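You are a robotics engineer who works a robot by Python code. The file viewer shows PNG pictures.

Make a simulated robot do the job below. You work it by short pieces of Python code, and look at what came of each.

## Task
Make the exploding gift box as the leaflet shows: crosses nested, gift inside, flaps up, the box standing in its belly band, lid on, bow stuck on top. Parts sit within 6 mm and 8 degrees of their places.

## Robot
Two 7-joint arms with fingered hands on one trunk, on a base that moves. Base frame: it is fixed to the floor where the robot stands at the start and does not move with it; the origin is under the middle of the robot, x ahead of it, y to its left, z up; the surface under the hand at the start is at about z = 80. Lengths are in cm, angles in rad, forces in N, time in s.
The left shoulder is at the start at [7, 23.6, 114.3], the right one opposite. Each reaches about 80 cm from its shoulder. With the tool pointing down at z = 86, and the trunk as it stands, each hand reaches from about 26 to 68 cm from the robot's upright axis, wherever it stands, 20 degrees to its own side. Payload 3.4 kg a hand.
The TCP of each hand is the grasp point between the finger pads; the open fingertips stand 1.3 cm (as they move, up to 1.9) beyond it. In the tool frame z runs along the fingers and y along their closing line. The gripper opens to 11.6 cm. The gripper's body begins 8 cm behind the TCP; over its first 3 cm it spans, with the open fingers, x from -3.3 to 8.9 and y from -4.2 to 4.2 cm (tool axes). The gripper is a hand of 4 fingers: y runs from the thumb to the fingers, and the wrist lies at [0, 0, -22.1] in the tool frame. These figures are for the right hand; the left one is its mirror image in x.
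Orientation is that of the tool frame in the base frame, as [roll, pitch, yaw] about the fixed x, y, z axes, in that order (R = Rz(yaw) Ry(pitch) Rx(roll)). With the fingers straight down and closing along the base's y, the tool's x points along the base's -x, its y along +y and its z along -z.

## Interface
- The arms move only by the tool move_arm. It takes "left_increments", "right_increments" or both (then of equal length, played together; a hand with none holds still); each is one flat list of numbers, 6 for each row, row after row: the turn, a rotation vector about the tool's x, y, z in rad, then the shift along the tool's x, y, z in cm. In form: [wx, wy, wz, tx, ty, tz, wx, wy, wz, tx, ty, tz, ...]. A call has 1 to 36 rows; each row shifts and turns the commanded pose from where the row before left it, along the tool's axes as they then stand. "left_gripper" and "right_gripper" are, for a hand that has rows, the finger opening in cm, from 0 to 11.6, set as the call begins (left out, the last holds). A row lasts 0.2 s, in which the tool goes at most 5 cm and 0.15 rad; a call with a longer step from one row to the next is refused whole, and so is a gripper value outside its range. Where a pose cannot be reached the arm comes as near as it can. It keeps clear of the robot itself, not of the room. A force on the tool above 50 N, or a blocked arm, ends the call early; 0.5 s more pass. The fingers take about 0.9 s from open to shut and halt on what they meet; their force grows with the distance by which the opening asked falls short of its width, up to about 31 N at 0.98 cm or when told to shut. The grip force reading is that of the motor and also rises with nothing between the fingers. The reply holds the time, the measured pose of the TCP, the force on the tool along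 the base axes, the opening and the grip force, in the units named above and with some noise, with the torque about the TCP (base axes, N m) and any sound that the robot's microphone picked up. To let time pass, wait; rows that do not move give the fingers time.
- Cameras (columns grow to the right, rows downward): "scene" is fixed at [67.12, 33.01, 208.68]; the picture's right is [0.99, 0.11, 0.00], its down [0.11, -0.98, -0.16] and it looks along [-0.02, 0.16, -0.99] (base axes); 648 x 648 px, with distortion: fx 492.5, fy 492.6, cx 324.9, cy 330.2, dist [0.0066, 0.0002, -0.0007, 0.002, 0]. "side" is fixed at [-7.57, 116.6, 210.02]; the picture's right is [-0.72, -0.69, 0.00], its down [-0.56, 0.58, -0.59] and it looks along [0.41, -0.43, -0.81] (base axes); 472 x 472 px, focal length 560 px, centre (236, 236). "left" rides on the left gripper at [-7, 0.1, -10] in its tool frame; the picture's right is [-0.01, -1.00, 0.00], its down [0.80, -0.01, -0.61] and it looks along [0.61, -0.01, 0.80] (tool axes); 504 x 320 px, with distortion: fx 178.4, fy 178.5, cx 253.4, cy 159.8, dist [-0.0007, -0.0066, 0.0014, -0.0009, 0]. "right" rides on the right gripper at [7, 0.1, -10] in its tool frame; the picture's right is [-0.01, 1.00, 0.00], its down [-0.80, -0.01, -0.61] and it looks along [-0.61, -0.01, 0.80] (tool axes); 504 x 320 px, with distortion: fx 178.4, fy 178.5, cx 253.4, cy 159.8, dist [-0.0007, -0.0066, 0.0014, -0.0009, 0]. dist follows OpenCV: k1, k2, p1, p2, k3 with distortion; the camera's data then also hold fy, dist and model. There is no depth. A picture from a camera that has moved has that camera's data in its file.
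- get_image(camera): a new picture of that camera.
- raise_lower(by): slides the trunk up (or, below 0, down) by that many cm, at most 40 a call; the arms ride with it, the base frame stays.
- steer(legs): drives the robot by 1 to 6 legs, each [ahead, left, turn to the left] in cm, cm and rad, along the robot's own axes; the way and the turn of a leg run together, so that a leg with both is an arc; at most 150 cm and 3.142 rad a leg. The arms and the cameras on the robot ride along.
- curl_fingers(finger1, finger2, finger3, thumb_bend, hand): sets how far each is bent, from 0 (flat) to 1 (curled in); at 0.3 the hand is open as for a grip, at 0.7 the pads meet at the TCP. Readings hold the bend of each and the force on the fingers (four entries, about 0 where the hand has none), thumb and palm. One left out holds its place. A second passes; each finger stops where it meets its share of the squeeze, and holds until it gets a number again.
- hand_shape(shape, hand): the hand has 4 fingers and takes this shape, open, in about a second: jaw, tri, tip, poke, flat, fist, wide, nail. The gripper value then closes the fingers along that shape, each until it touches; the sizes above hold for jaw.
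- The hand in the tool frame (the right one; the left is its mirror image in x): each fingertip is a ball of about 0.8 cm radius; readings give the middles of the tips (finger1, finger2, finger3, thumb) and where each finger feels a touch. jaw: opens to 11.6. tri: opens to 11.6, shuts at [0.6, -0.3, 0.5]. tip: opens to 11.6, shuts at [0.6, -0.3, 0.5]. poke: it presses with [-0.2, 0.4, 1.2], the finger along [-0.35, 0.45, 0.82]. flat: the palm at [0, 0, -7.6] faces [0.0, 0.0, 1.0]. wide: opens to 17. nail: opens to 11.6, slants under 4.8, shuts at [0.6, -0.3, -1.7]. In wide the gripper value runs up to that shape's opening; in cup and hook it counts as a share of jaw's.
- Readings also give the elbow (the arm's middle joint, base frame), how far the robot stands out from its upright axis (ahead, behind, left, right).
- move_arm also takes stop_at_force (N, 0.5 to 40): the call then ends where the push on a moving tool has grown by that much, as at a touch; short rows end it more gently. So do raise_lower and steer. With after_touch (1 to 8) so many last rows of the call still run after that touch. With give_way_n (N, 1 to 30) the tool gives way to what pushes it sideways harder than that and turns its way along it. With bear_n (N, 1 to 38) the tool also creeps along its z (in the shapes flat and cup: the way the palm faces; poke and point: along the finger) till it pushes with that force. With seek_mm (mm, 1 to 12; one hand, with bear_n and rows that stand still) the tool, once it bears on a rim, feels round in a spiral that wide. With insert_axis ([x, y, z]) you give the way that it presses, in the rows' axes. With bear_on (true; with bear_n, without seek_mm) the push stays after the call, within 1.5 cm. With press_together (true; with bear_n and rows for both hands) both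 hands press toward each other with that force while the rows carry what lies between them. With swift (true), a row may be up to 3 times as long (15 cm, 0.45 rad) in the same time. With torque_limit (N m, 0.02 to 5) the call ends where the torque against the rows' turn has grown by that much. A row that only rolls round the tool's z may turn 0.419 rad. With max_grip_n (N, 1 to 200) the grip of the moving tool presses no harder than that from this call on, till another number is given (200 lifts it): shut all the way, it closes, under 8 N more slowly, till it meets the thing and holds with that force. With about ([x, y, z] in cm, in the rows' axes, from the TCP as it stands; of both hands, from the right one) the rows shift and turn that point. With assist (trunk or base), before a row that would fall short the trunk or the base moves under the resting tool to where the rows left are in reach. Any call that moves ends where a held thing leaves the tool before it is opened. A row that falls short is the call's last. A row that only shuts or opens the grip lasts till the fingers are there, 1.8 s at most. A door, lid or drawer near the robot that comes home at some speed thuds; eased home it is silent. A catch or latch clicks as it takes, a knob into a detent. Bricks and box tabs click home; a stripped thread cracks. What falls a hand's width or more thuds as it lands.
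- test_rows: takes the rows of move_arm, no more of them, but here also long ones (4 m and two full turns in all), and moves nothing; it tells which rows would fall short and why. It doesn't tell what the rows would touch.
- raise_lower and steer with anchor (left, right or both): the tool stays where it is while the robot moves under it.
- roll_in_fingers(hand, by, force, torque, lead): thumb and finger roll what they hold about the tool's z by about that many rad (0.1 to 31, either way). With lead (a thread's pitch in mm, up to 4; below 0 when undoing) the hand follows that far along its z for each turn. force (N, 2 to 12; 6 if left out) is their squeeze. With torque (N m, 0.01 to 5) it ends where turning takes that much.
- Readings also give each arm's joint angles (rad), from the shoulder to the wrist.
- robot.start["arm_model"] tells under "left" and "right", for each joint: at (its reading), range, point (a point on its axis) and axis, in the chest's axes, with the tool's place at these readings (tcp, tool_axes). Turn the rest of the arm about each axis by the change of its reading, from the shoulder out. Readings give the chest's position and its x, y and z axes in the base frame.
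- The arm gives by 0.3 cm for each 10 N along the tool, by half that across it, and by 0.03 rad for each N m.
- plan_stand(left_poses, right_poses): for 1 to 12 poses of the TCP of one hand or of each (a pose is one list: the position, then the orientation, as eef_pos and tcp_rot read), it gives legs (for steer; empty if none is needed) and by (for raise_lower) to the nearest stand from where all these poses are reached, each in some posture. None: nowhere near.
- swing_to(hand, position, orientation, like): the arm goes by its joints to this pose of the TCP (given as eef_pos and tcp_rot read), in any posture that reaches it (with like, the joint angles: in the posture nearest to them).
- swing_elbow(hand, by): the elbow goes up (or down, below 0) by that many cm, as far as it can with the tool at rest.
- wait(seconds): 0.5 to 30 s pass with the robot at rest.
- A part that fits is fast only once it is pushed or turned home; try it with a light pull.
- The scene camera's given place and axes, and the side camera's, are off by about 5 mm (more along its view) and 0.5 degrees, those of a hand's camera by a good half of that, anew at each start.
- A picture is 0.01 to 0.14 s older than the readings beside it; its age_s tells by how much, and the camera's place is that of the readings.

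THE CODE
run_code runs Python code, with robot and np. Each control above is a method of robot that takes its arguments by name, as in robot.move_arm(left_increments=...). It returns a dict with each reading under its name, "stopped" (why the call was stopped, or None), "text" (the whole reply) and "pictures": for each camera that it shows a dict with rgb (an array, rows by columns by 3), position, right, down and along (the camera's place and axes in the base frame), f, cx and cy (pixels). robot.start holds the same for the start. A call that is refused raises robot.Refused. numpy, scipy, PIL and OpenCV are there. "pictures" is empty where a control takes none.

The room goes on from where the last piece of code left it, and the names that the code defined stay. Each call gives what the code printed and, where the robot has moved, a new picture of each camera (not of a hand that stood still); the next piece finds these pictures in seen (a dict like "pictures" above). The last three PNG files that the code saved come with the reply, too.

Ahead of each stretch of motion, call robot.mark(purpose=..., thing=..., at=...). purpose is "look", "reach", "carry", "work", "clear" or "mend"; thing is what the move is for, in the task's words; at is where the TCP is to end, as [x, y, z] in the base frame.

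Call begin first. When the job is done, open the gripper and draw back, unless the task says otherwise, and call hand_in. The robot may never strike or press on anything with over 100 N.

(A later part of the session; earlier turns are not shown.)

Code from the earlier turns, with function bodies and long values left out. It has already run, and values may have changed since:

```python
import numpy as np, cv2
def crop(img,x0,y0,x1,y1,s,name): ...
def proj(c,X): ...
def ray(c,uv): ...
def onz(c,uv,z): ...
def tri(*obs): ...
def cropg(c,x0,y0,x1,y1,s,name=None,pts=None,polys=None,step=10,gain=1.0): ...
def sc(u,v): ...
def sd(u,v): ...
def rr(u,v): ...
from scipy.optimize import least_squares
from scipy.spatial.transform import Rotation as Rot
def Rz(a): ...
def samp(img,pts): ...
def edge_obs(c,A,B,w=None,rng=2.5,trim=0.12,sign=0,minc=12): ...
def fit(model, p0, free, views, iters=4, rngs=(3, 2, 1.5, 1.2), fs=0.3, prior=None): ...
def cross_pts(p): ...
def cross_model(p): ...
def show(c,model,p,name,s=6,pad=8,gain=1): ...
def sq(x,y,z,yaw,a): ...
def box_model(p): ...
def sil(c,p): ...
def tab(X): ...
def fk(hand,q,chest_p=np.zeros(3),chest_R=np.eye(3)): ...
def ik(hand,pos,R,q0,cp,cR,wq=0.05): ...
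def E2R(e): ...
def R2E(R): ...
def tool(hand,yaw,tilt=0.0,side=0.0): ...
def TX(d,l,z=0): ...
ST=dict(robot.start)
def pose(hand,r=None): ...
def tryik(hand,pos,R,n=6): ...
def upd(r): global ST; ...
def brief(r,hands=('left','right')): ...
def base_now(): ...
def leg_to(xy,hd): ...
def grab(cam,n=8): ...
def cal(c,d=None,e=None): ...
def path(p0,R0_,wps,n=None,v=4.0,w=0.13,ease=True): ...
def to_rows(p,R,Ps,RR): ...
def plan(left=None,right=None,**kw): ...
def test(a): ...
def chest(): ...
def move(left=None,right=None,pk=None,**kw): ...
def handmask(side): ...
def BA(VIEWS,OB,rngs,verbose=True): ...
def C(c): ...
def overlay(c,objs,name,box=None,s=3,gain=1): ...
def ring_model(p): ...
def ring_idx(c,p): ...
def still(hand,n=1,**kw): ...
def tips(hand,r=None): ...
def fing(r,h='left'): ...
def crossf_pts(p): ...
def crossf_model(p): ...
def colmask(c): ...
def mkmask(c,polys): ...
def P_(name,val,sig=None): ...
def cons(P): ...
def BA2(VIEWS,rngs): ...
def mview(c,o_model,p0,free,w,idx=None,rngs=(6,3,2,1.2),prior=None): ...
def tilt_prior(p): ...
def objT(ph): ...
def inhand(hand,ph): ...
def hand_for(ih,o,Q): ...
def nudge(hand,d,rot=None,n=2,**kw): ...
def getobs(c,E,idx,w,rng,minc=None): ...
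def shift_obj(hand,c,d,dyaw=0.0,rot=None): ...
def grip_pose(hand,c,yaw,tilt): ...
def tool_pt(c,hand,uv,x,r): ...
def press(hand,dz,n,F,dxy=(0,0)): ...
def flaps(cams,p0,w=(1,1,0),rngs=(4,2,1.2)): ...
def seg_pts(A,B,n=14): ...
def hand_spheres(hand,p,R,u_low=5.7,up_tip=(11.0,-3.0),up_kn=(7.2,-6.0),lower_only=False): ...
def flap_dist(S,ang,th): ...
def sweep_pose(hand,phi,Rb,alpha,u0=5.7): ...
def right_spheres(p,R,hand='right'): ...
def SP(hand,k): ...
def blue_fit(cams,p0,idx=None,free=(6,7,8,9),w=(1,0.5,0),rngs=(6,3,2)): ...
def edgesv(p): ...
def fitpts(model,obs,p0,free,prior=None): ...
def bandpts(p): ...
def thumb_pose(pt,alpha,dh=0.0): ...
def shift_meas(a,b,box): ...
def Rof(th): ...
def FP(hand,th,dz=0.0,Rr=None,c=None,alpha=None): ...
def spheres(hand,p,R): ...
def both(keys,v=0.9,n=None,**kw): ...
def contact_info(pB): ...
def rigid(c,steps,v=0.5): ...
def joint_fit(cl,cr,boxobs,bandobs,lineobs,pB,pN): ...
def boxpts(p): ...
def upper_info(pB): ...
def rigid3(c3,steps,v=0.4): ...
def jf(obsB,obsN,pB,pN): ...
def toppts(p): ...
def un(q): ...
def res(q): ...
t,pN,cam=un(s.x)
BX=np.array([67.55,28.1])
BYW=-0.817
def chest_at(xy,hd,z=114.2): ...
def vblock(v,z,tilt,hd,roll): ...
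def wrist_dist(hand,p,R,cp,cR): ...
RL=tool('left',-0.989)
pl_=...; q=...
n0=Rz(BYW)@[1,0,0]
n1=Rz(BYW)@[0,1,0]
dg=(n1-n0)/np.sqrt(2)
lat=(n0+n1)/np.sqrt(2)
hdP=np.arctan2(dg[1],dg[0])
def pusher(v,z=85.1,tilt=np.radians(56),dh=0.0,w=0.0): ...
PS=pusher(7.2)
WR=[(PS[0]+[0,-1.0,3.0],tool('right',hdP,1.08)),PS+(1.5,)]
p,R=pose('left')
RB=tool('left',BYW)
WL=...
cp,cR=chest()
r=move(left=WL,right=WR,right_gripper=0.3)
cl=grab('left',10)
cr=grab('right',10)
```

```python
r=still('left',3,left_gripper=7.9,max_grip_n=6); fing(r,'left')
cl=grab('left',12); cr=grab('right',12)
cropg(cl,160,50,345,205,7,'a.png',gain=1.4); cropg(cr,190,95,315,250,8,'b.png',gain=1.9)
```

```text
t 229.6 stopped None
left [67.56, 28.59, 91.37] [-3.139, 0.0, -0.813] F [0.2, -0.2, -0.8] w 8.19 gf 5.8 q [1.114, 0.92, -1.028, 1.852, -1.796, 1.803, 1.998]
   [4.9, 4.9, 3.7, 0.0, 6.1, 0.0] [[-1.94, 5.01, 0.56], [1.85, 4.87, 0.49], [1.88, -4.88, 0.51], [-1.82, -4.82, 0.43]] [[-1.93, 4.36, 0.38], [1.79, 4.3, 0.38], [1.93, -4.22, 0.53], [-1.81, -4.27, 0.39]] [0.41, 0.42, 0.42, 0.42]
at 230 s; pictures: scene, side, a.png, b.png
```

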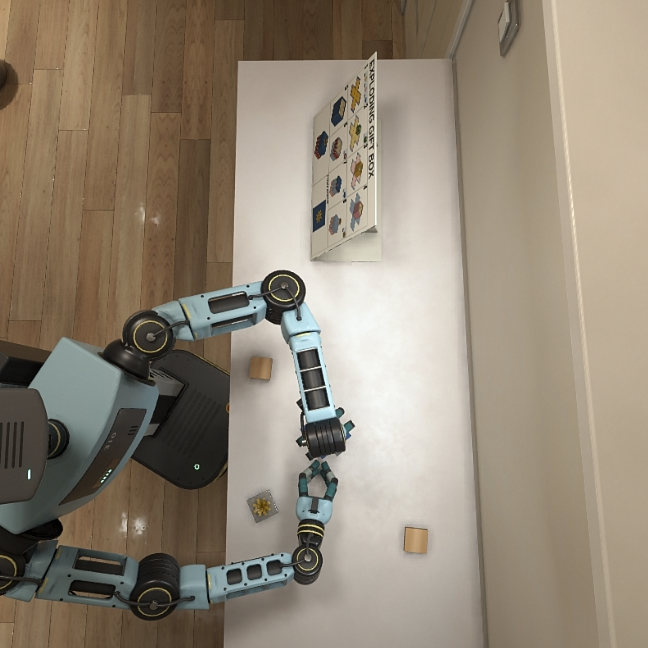

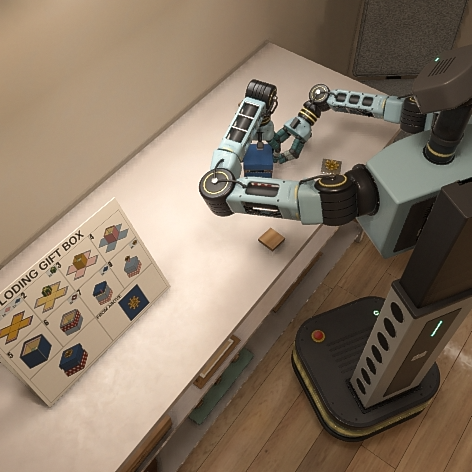

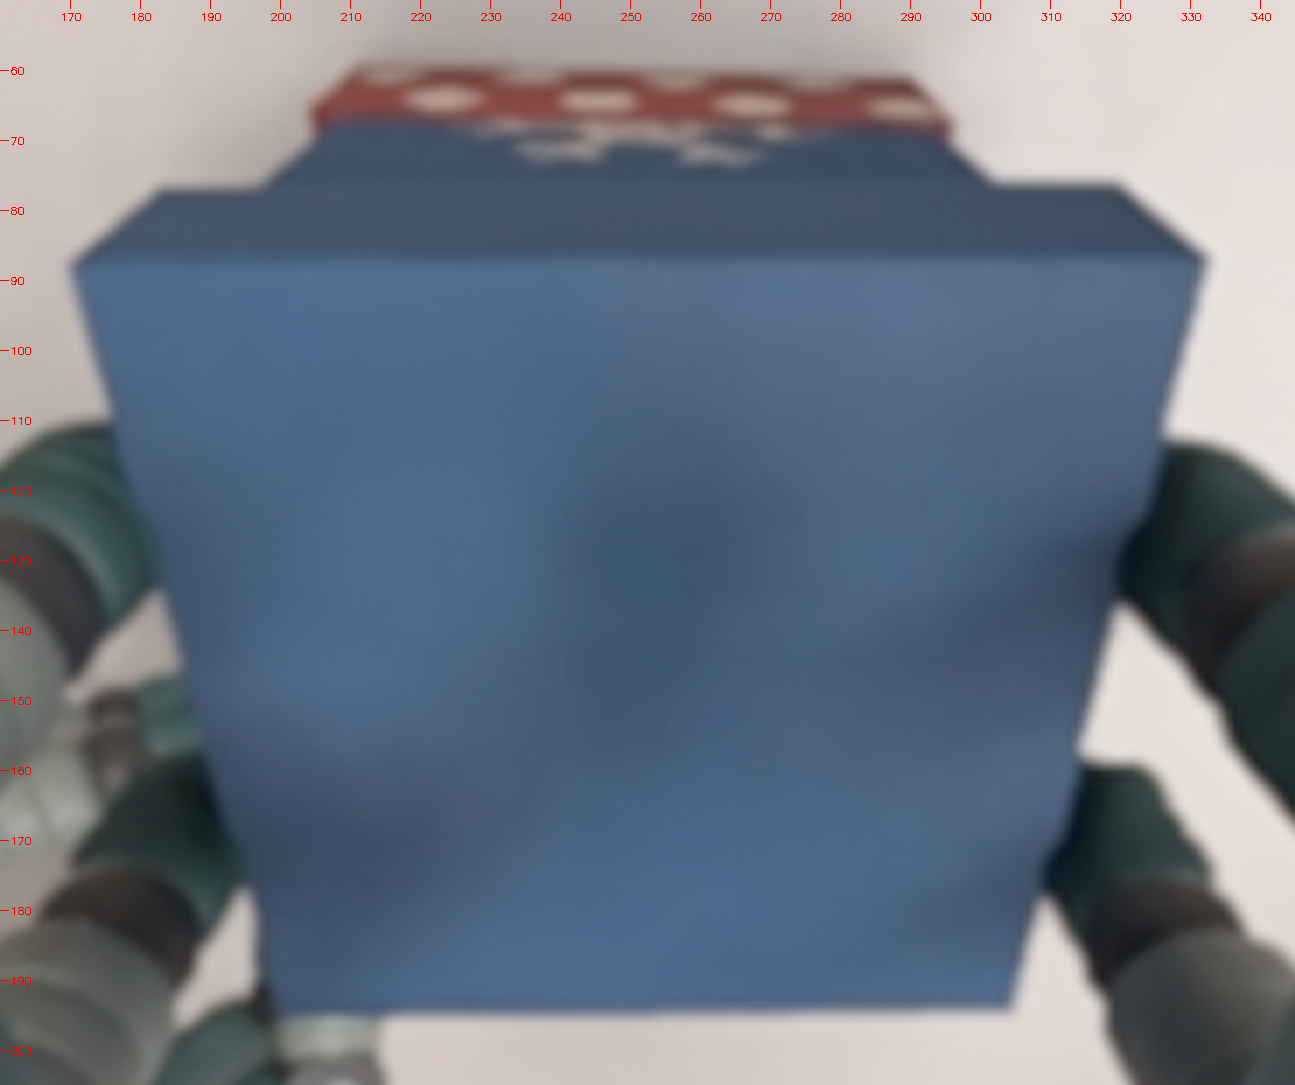

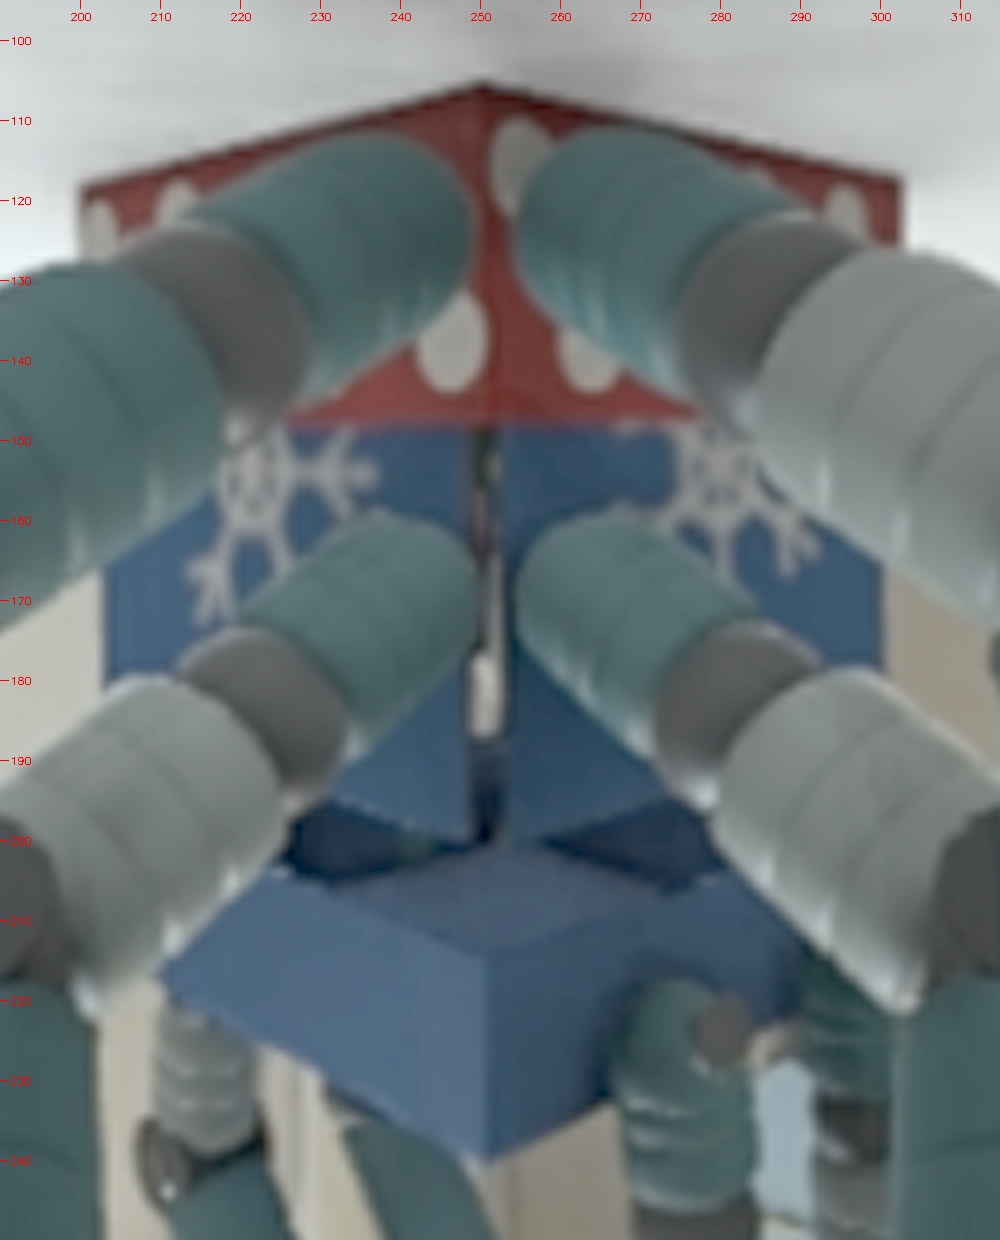

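```python
def lidpts(p,a=4.26,h=2.22):  # x,y,ztop,yaw,rx,ry
    Rt=Rot.from_rotvec([p[4],p[5],0]).as_matrix()@Rz(p[3])
    return np.array([p[:3]+Rt@Rz(k*np.pi/2)@[a,-a,dz] for dz in (0,-h) for k in range(4)])
def lid_fit(cl,cr,lobs,llines,nobs,tobs,L0,N0):
    def un(q): return q[:6],np.r_[q[6:8],83.48,q[8]],q[9],q[10:12],{'l':cal(cl,e=q[12:18]),'r':cal(cr,e=q[18:24])}
    def res(q):
        L,n,zt,sz,cam=un(q); P=lidpts(L,*sz); N=np.array(list(sq(*n,4.18))+list(sq(n[0],n[1],80.09,n[3],4.18)))
        T=toppts(np.r_[n[0],n[1],n[3],zt,4.12,4.12,4.1,4.19])
        o=[proj(cam[c],P[i])[0]-uv for c,i,uv in lobs]+[proj(cam[c],N[i])[0]-uv for c,i,uv in nobs]+[(proj(cam[c],T[i])[0]-uv)*[0.5,1] for c,i,uv in tobs]
        for c,(i,j),uv in llines:
            A,B=proj(cam[c],[P[i],P[j]]); t=(B-A)/np.linalg.norm(B-A); o.append([(np.array(uv)-A)@[-t[1],t[0]]])
        return np.r_[np.concatenate(o)/0.4,q[12:]/np.array([.1,.1,.1,.004,.004,.004]*2),(sz-[4.26,2.22])/[0.02,0.05]]
    s=least_squares(res,np.r_[L0,N0[[0,1,3]],87.95,4.26,2.22,np.zeros(12)]); L,n,zt,sz,cam=un(s.x)
    print('lid',np.round(L,3),'sz',np.round(sz,3),'band',np.round(n,3),'flap top',round(zt,2),'cam',np.round(s.x[12:],3)); print('res',np.round(s.fun[:-14]*0.4,1))
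    P=lidpts(L,*sz); c=P[4:].mean(0)[:2]-n[:2]
    print('rim centre - band: along dg',round(c@dg[:2],3),'lat',round(c@lat[:2],3),'dyaw',round(L[3]-n[3],4),'rim above flap tops',np.round(P[4:,2]-zt,2))
    return L,n,zt,sz
lobs=[('l',3,(169.8,87.6)),('l',2,(332.8,87.0)),('l',1,(304.5,194)),('l',0,(199.2,195)),('l',7,(182.7,77)),('l',6,(319.8,76.2)),('r',4,(250.7,214.6)),('r',0,(251,240.4))]
llines=[('r',(0,1),(210,217)),('r',(4,5),(231,205.5)),('r',(4,7),(274.5,206.3))]
nobs=[('l',3,(204.3,65.4)),('l',2,(296.4,67)),('l',7,(211,59)),('l',6,(289.8,61)),('r',4,(250.3,105.2)),('r',5,(199.7,118.3)),('r',7,(303,117.3)),('r',0,(251,148))]
tobs=[('r',(0,1),(248.6,200.4)),('r',(3,2),(253,201.4))]
Lp,pN,zt,sz=lid_fit(cl,cr,lobs,llines,nobs,tobs,np.array([67.56,28.59,91.65,-0.813,0,0]),pN)
print('pusher tips rel band',[(round((t[:2]-pN[:2])@dg[:2],2),round((t[:2]-pN[:2])@lat[:2],2),round(t[2],2)) for t in tips('right')])
```

```text
lid [67.542 28.528 91.551 -0.799  0.005  0.024] sz [4.276 2.267] band [67.569 28.12  83.48  -0.818] flap top 88.07 cam [-0.087 -0.072  0.027  0.002 -0.002  0.001 -0.091 -0.147  0.025 -0.001 -0.002 -0.002]
res [ 0.   0.  -0.1  0.1 -0.5  0.2  0.9  0.3 -0.  -0.6 -0.2 -0.1  0.4 -0.2 -0.3 -0.5 -0.5 -0.2  0.   0.3 -0.1  0.2  0.5  0.  -0.1  0.3  0.2  0.1  0.   0.1 -0.4
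 -0.9  0.2  0.4  0.5 -0.4  0.2  0.7 -0.3]
rim centre - band: along dg 0.416 lat -0.094 dyaw 0.0194 rim above flap tops [1.19 1.07 1.24 1.36]
pusher tips rel band [(np.float64(-9.42), np.float64(-0.97), np.float64(82.03)), (np.float64(-7.34), np.float64(-0.9), np.float64(85.11)), (np.float64(-7.45), np.float64(0.94), np.float64(85.18)), (np.float64(-9.51), np.float64(0.94), np.float64(82.13))]
at 230 s; pictures: none, as the robot has not moved
```

```python
BX=pN[:2].copy(); BYW=pN[3]
n0=Rz(BYW)@[1,0,0]; n1=Rz(BYW)@[0,1,0]; dg=(n1-n0)/np.sqrt(2); lat=(n0+n1)/np.sqrt(2)
def set_inhand(Lp,h):
    global LR,Lt
    p,R=pose('left'); Rl=Rot.from_rotvec([Lp[4],Lp[5],0]).as_matrix()@Rz(Lp[3]); c=Lp[:3]-Rl@[0,0,h]   # rim centre
    LR=R.T@Rl; Lt=R.T@(c-p)
set_inhand(Lp,sz[1]); print(np.round(Lt,2))
def lid_pose(d,z,tilt,w=0.0):
    Rl=Rot.from_rotvec(-tilt*lat).as_matrix()@Rz(BYW); c=np.r_[BX,zt+z]+d*dg+w*lat
    R=Rl@LR.T; return c-R@Lt,R
print('corner 2 drop',Rot.from_rotvec(-0.13*lat).apply(5.9*dg))
def lid_state():
    p,R=pose('left'); c=p+R@Lt; Rl=R@LR; cs_=np.array([c+Rl@Rz(k*np.pi/2)@[4.17,-4.17,0] for k in range(4)])
    print('  rim centre dg',round((c[:2]-BX)@dg[:2],2),'lat',round((c[:2]-BX)@lat[:2],2),'yaw',round(np.arctan2(Rl[1,0],Rl[0,0])-BYW,3),'corner z over tops',np.round(cs_[:,2]-zt,2))
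def push_state(): print('  pusher',[(round((t[:2]-BX)@dg[:2],2),round((t[:2]-BX)@lat[:2],2),round(t[2],2)) for t in tips('right')[[1,2]]])
WL=[lid_pose(0.6,0.9,0.10)+(0.5,),lid_pose(0.55,0.2,0.13)+(0.3,)]
p,R=pose('right'); WR=[(p+1.2*dg,R,0.4)]
test(plan(WL,WR,w=0.05))
```

```text
[-0.01  0.09  2.09]
corner 2 drop [ 0.194  5.847 -0.765]
6 rows: every row is in reach
left fingertips at the last pose, as now bent (base frame): [[62.7, 27.0, 89.9], [65.3, 24.2, 90.3], [72.5, 30.8, 89.6], [70.0, 33.4, 89.2]]
right fingertips at the last pose, as now bent (base frame): [[66.2, 19.9, 82.0], [66.3, 22.0, 85.1], [68.2, 21.9, 85.2], [68.1, 19.8, 82.1]]
at 230 s; pictures: scene, side
```

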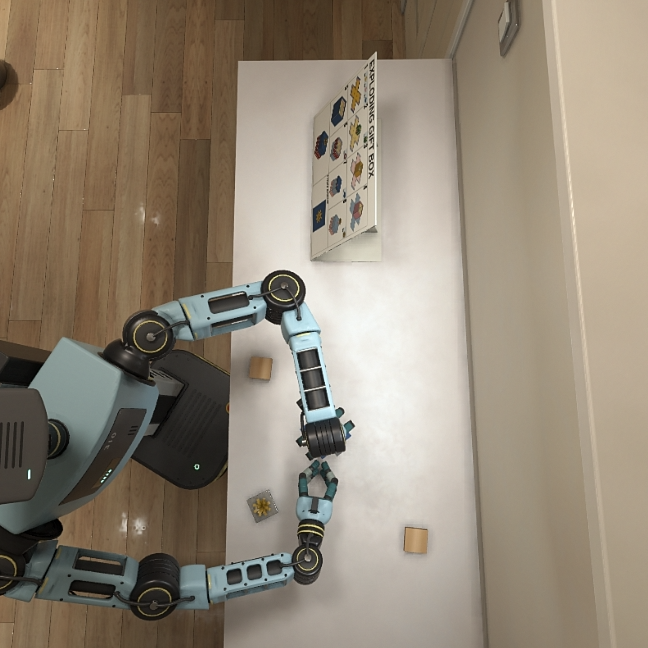

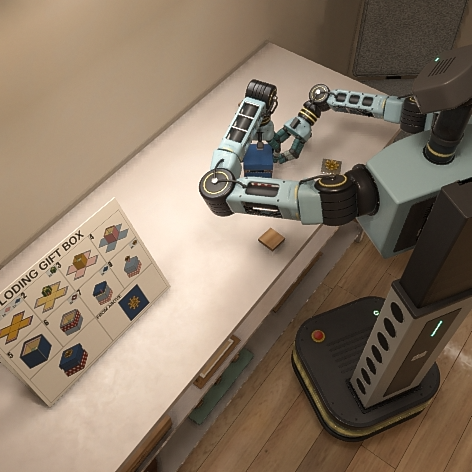

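```python
robot.mark(purpose='carry',thing='lid, onto the box',at=[float(x) for x in WL[-1][0]])
r=move(left=WL,right=WR,pk=dict(w=0.05),max_grip_n=6,stop_at_force=4); fing(r,'left'); fing(r,'right'); lid_state(); push_state()
cl=grab('left',8); cr=grab('right',8); cd=grab('side',8)
cropg(cl,160,50,345,205,6,'a.png',gain=1.4); cropg(cr,190,95,315,250,8,'b.png',gain=1.9); cropg(cd,232,135,292,195,12,'c.png',gain=1.5,step=5)
```

```text
t 231.4 stopped None
left [67.61, 28.94, 90.27] [3.069, -0.115, -0.831] F [-0.6, -0.4, -0.6] w 8.19 gf 6.0 q [1.023, 1.033, -0.977, 1.92, -1.765, 1.63, 1.932]
right [67.06, 20.43, 83.87] [3.14, 0.982, -1.604] F [0.1, -0.1, -0.3] w 0.43 gf 0.1 q [1.161, -0.117, -1.379, 0.572, -0.976, 1.189, -0.01]
   [4.9, 5.0, 3.7, 0.1, 6.1, 0.0] [[-1.94, 5.01, 0.56], [1.85, 4.87, 0.49], [1.88, -4.88, 0.51], [-1.82, -4.82, 0.43]] [[-1.95, 4.32, 0.36], [1.73, 4.31, 0.39], [1.94, -4.36, 0.54], [-1.81, -4.36, 0.4]] [0.41, 0.42, 0.42, 0.42]
   [0.1, 0.0, 0.0, 0.0, 0.1, 0.0] [[1.86, 0.88, 0.49], [-1.86, 0.81, 0.51], [-1.86, -1.03, 0.38], [1.83, -1.03, 0.36]] None [0.69, 0.69, 0.69, 0.68]
  rim centre dg 0.49 lat -0.0 yaw -0.0 corner z over tops [ 0.9   0.15 -0.63  0.12]
  pusher [(np.float64(-6.25), np.float64(-1.06), np.float64(85.13)), (np.float64(-6.35), np.float64(0.78), np.float64(85.2))]
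at 231 s; pictures: scene, right, left, side, a.png, b.png, c.png
```

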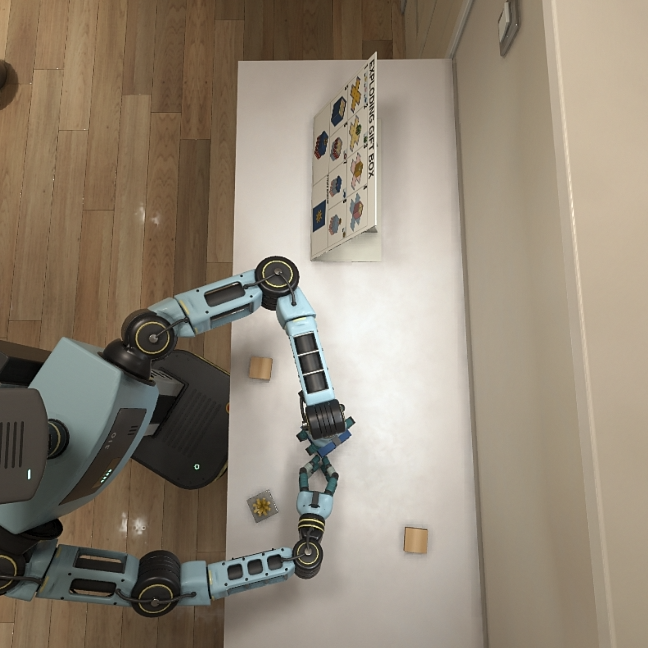

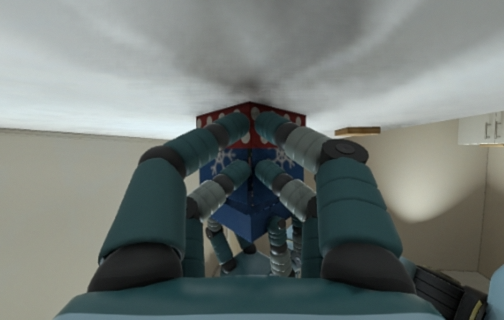

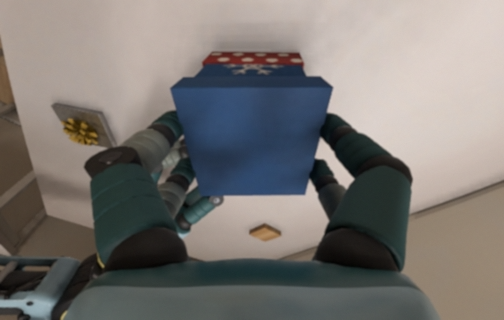

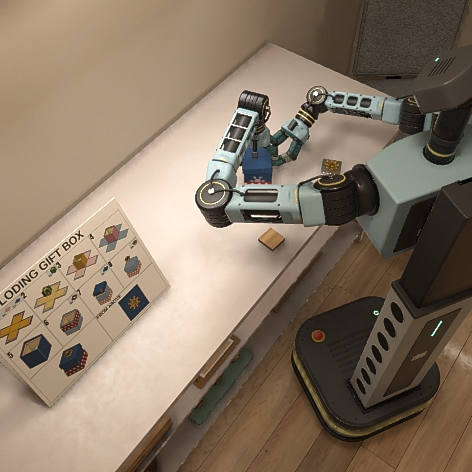

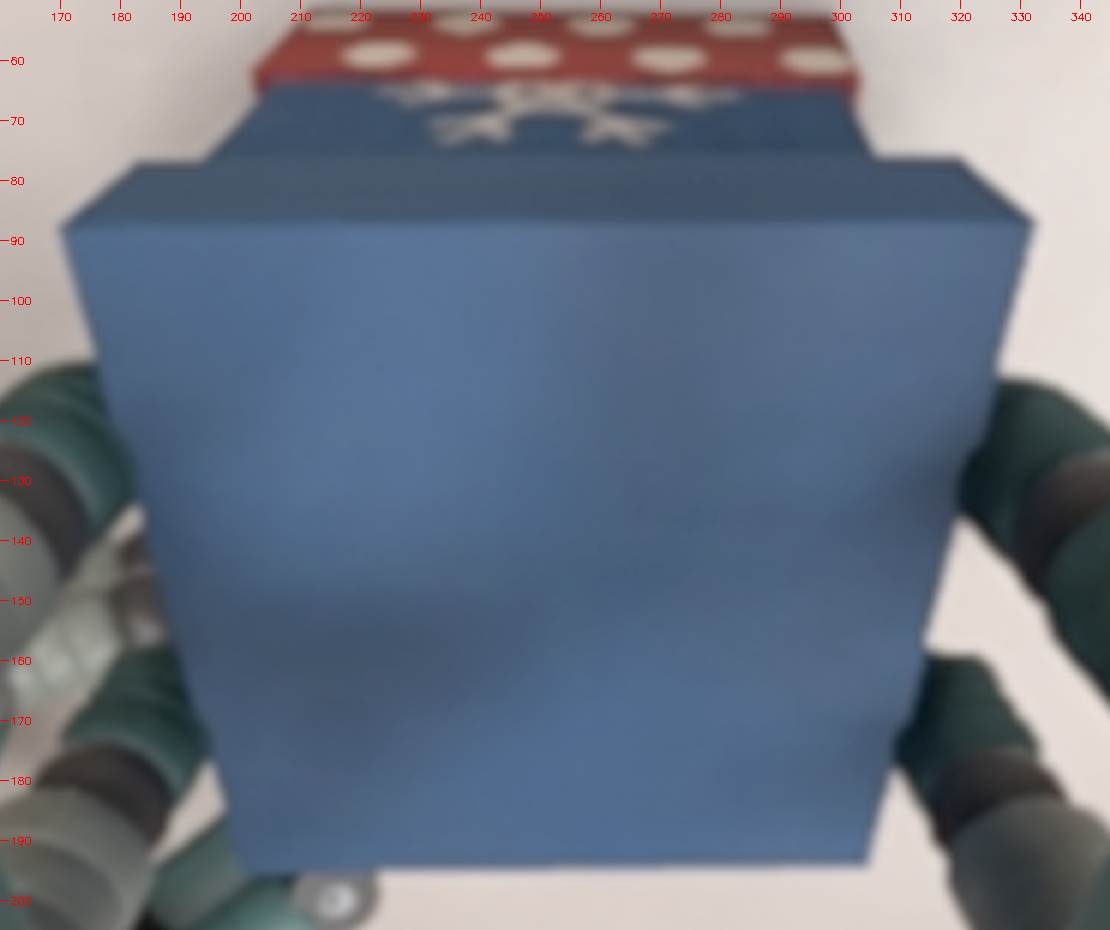

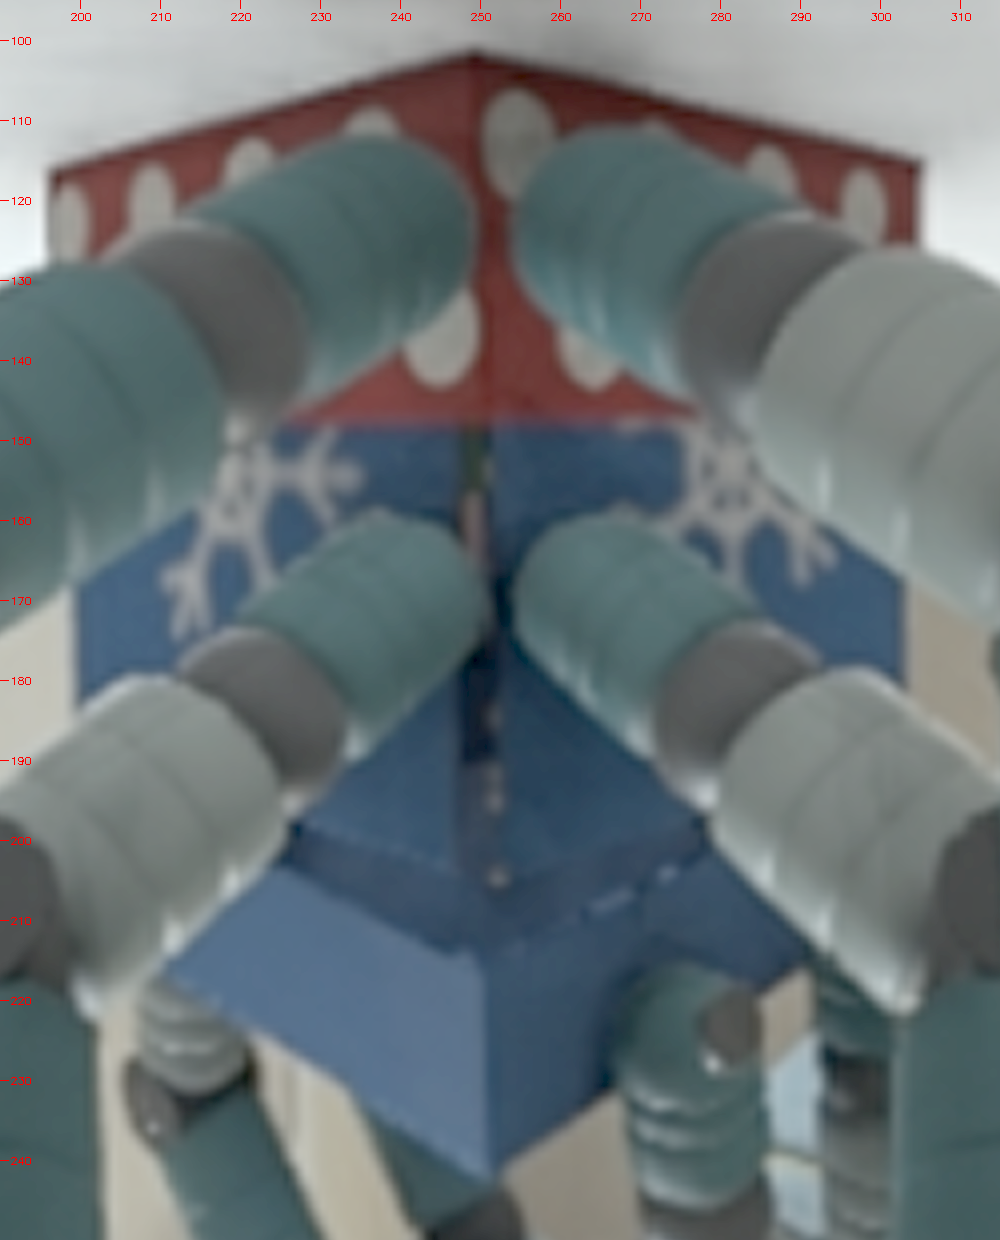

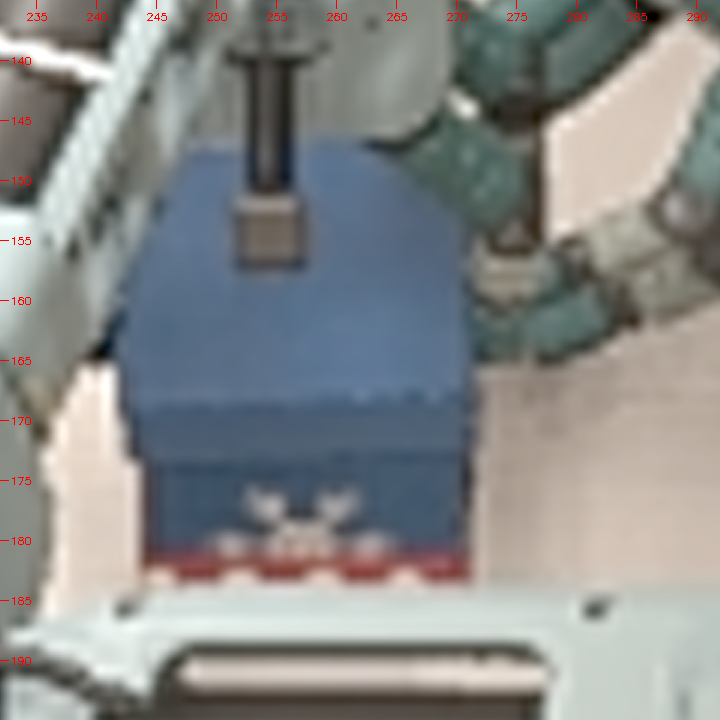

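```python
p,R=pose('right'); WR=[(p+0.3*dg+0.17*lat,R)]
p,R=pose('left'); WL=[(p-0.74*dg+[0,0,0.03],R)]
r=move(left=WL,right=WR,pk=dict(n=5),stop_at_force=4); fing(r,'left'); fing(r,'right'); lid_state(); push_state()
cl=grab('left',8); cr=grab('right',8)
cropg(cl,160,40,345,120,6,'a.png',gain=1.4); cropg(cr,190,95,315,250,8,'b.png',gain=1.9)
```

```text
t 233.0 stopped None
left [67.67, 28.21, 90.11] [3.069, -0.113, -0.831] F [0.3, 0.7, 0.4] w 8.19 gf 6.0 q [1.031, 1.007, -0.984, 1.909, -1.775, 1.637, 1.943]
right [67.24, 20.76, 83.84] [3.138, 0.982, -1.604] F [-0.7, -2.0, 0.4] w 0.43 gf 0.0 q [1.164, -0.143, -1.375, 0.531, -0.974, 1.196, -0.024]
   [4.8, 4.9, 4.0, 0.1, 6.2, 0.1] [[-1.94, 5.01, 0.56], [1.85, 4.87, 0.49], [1.88, -4.88, 0.51], [-1.82, -4.82, 0.43]] [[-1.92, 4.28, 0.38], [1.78, 4.21, 0.4], [1.91, -4.34, 0.48], [-1.83, -4.3, 0.37]] [0.42, 0.42, 0.42, 0.42]
   [0.0, 0.5, 0.3, 0.0, 0.1, 0.1] [[1.86, 0.88, 0.49], [-1.86, 0.81, 0.51], [-1.86, -1.03, 0.38], [1.83, -1.03, 0.36]] [None, [-2.17, 0.35, 0.92], None, None] [0.69, 0.69, 0.69, 0.68]
  rim centre dg -0.24 lat 0.08 yaw -0.0 corner z over tops [ 0.74 -0.01 -0.78 -0.03]
  pusher [(np.float64(-5.91), np.float64(-0.9), np.float64(85.11)), (np.float64(-6.01), np.float64(0.94), np.float64(85.17))]
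at 233 s; pictures: scene, right, left, side, a.png, b.png
```

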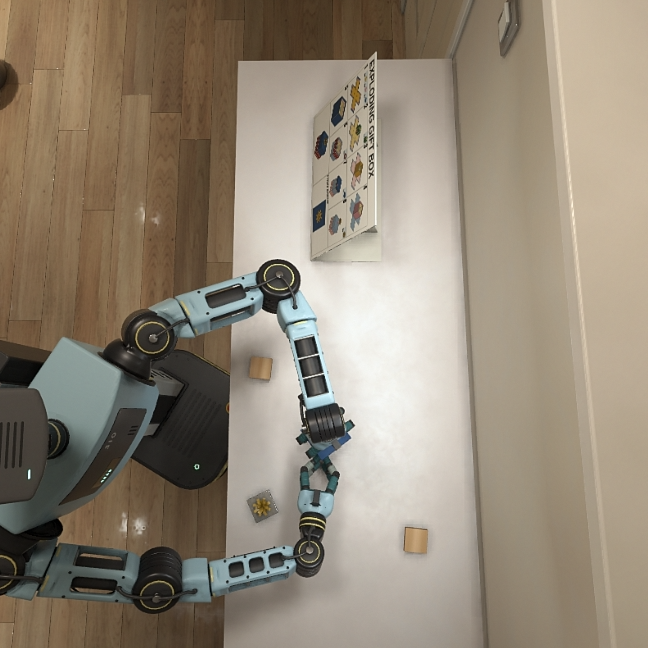

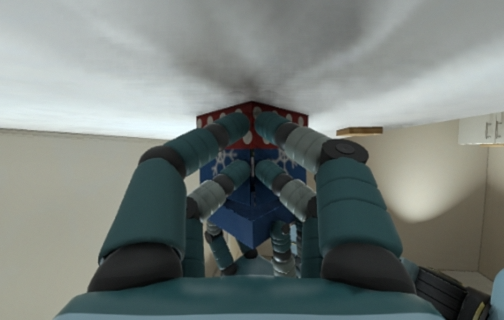

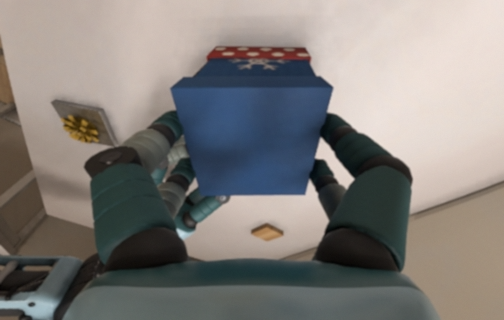

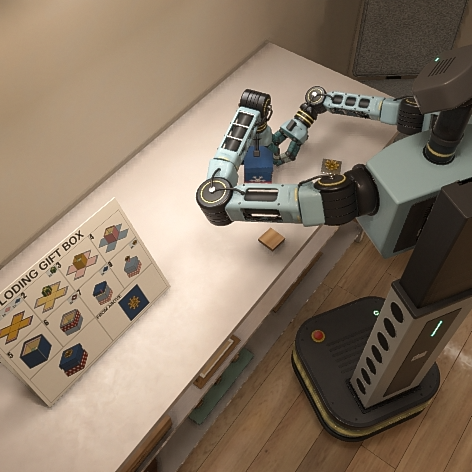

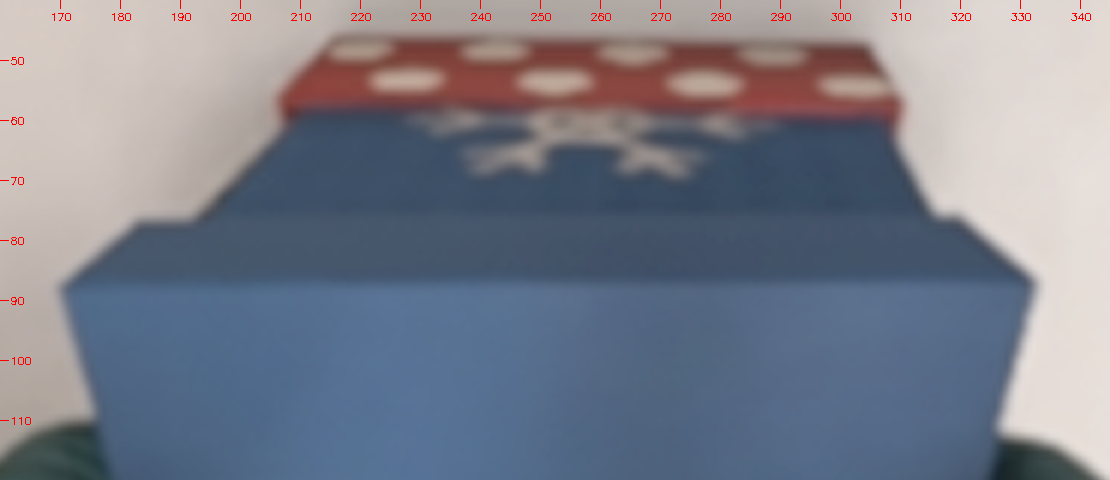

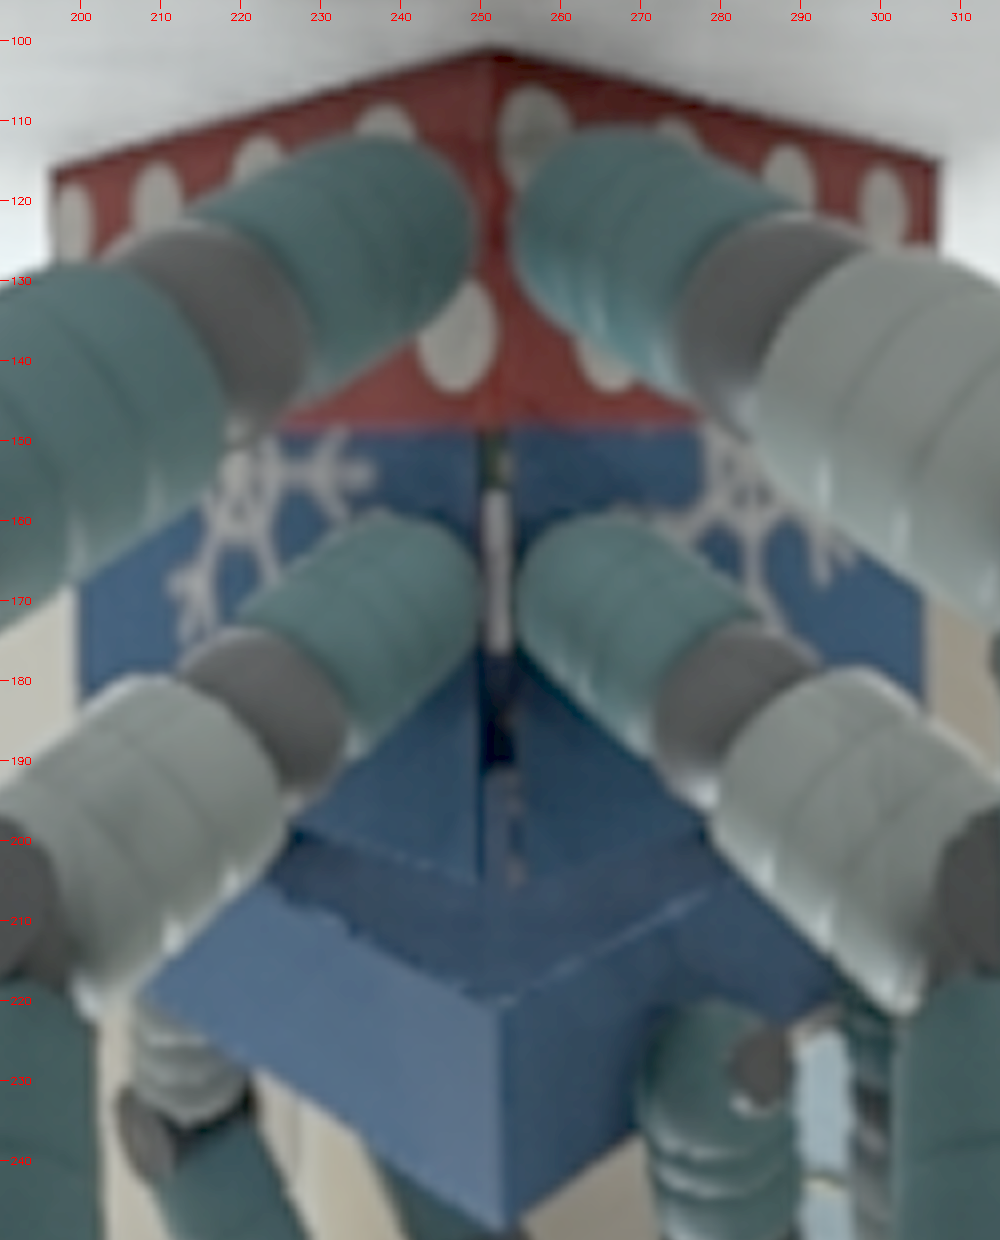

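```python
WL=[lid_pose(-0.24,-0.40,0.065,0.05)+(0.2,),lid_pose(-0.2,-0.85,0.0,0.05)+(0.2,)]
p,R=pose('right'); WR=[(p+0.08*dg,R)]
robot.mark(purpose='work',thing='lid, onto the box',at=[float(x) for x in WL[-1][0]])
r=move(left=WL,right=WR,pk=dict(w=0.028),stop_at_force=3); fing(r,'left'); fing(r,'right'); lid_state(); push_state()
cl=grab('left',8); cr=grab('right',8)
cropg(cl,160,40,345,120,6,'a.png',gain=1.4); cropg(cr,190,95,315,250,8,'b.png',gain=1.9)
```

```text
t 234.8 stopped None
left [67.61, 28.05, 89.47] [-3.126, -0.022, -0.83] F [0.5, 0.4, 0.4] w 8.13 gf 6.0 q [1.079, 0.916, -1.049, 1.864, -1.848, 1.752, 1.991]
right [67.43, 20.72, 83.87] [3.14, 0.982, -1.604] F [-0.3, 0.4, -0.1] w 0.43 gf 0.0 q [1.164, -0.15, -1.375, 0.522, -0.972, 1.197, -0.026]
   [5.6, 5.1, 4.2, 0.0, 6.4, 0.1] [[-1.94, 5.01, 0.56], [1.82, 4.74, 0.47], [1.91, -4.99, 0.57], [-1.81, -4.9, 0.43]] [[-1.92, 4.35, 0.52], [1.76, 4.22, 0.45], [1.91, -4.35, 0.4], [-1.84, -4.34, 0.42]] [0.42, 0.42, 0.41, 0.42]
   [0.0, 0.2, 0.2, 0.0, 0.0, 0.0] [[1.86, 0.88, 0.49], [-1.94, 1.06, 0.52], [-1.86, -1.03, 0.38], [1.83, -1.03, 0.36]] None [0.69, 0.69, 0.69, 0.68]
  rim centre dg -0.14 lat 0.02 yaw 0.003 corner z over tops [-0.67 -0.68 -0.7  -0.69]
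  pusher [(np.float64(-5.89), np.float64(-0.95), np.float64(85.2)), (np.float64(-6.05), np.float64(1.14), np.float64(85.2))]
at 235 s; pictures: scene, left, side, a.png, b.png
```

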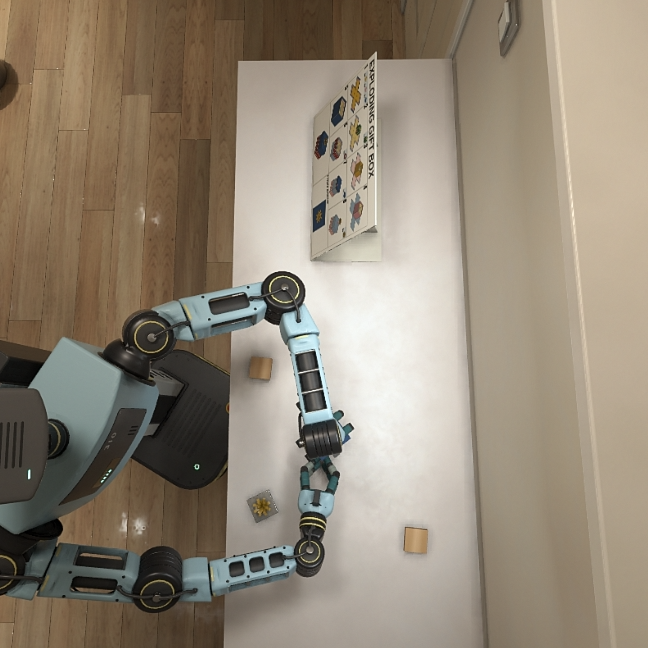

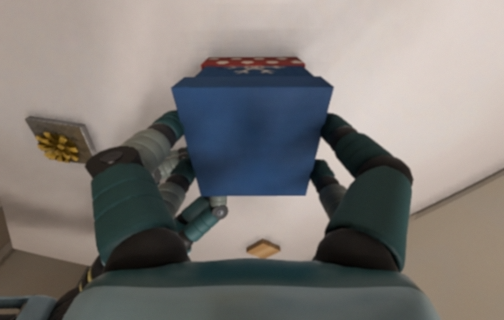

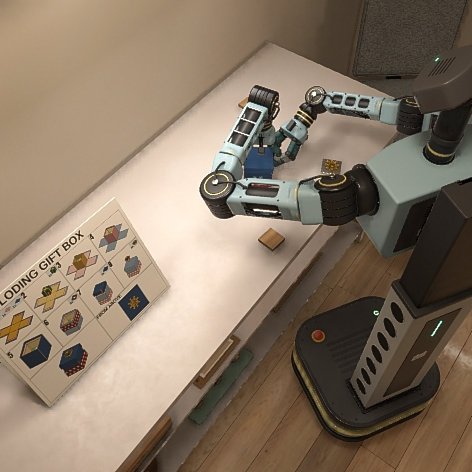

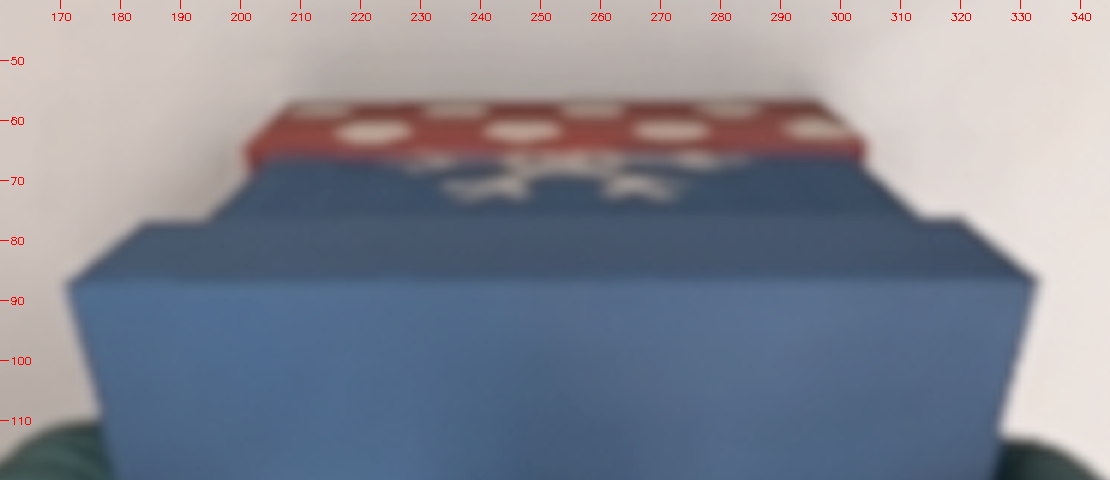

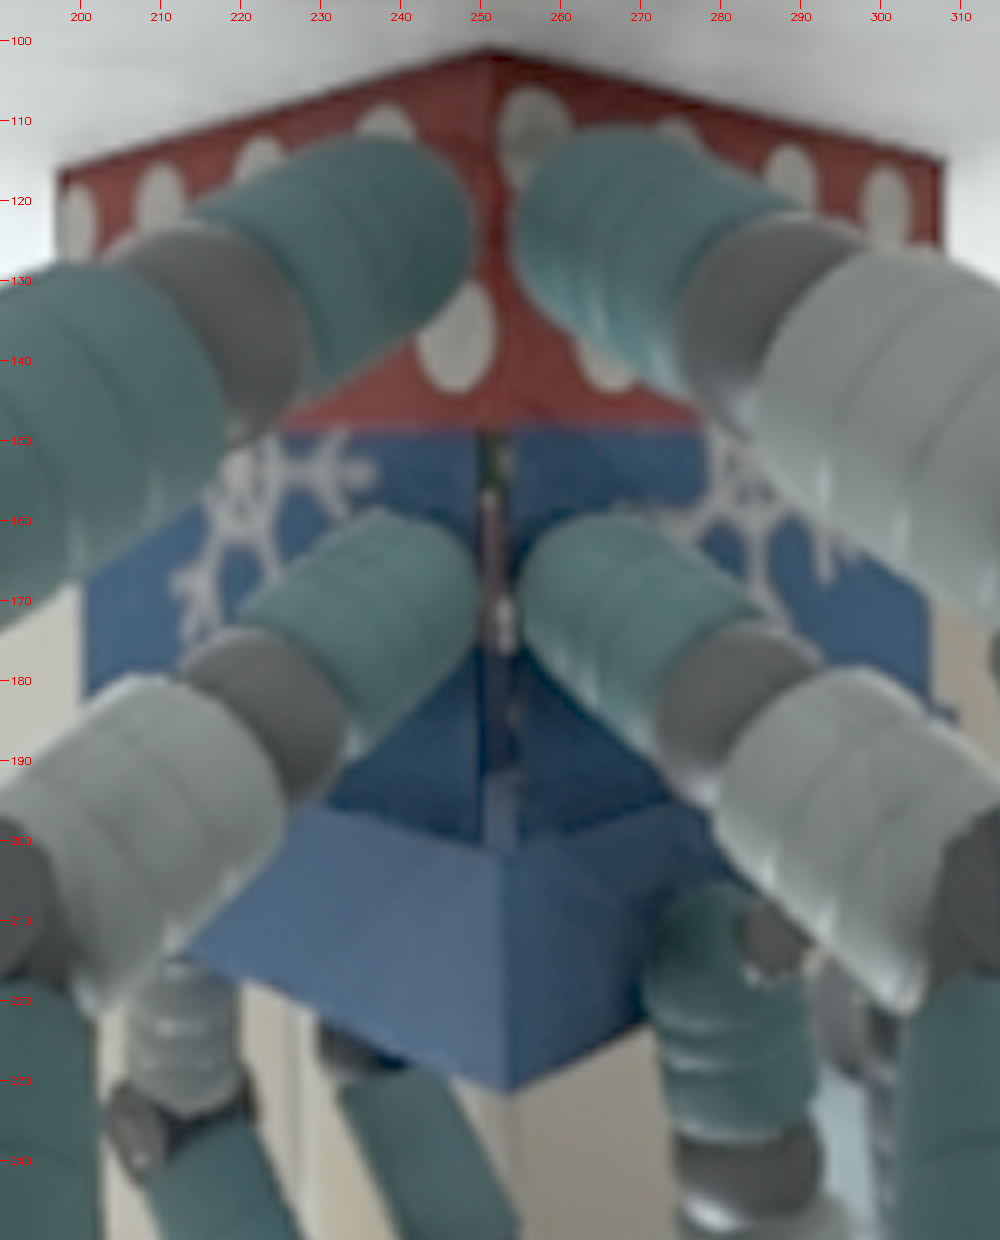

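```python
p,R=pose('right'); WR=[(p-1.5*dg,R,0.8),(p-4*dg+[0,0,1.0],R,0.8)]
WL=[lid_pose(-0.05,-0.95,0.0)+(0.08,),lid_pose(0.0,-1.9,0.0)+(0.25,)]
r=move(left=WL,right=WR,stop_at_force=5); lid_state()
r=nudge('left',[0,0,-0.9],n=6,stop_at_force=5); fing(r,'left'); lid_state(); print(r['text'][:200])
cl=grab('left',8); cr=grab('right',8)
cropg(cl,160,40,345,205,6,'a.png',gain=1.4); cropg(cr,190,85,315,230,8,'b.png',gain=1.9)
```

```text
t 237.3 stopped None
left [67.48, 28.06, 88.24] [-3.126, -0.022, -0.831] F [-1.1, 0.1, -0.3] w 8.25 gf 6.1 q [1.056, 0.92, -1.059, 1.861, -1.866, 1.723, 1.984]
right [67.24, 16.89, 84.95] [3.14, 0.982, -1.604] F [-0.7, -0.1, 0.6] w 0.42 gf 0.1 q [1.182, -0.045, -1.361, 0.597, -0.965, 1.243, -0.024]
  rim centre dg -0.13 lat -0.11 yaw 0.002 corner z over tops [-1.9  -1.91 -1.93 -1.92]
t 239.1 stopped stopped in row 6 (left hand): the force on the tool changed by as much as was asked; the commanded pose now lies on the row's line, as far along as the tool got
left [67.63, 28.03, 87.7] [-3.127, -0.02, -0.831] F [0.3, -0.7, 1.1] w 8.35 gf 6.0 q [1.049, 0.92, -1.063, 1.854, -1.871, 1.714, 1.979]
   [5.3, 4.8, 3.8, 0.1, 6.1, 0.1] [[-1.94, 5.01, 0.56], [1.82, 4.74, 0.47], [1.91, -4.99, 0.57], [-1.87, -4.75, 0.46]] [[-1.91, 4.32, 0.53], [1.76, 4.23, 0.56], [1.86, -4.43, 0.37], [-1.88, -4.31, 0.39]] [0.42, 0.42, 0.41, 0.42]
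  rim centre dg -0.15 lat 0.04 yaw 0.002 corner z over tops [-2.45 -2.47 -2.47 -2.45]
clock: 239.1
left_eef_pos: [67.63, 28.03, 87.7]
left_tcp_rot: [-3.127, -0.02, -0.831]
left_force: [0.3, -0.7, 1.1]
left_torque: [0.0, 0.08, 0.01]
left_grip_width: 8.35
left_gripper_force: 6.0
left_sha
at 239 s; pictures: scene, right, left, side, a.png, b.png
```

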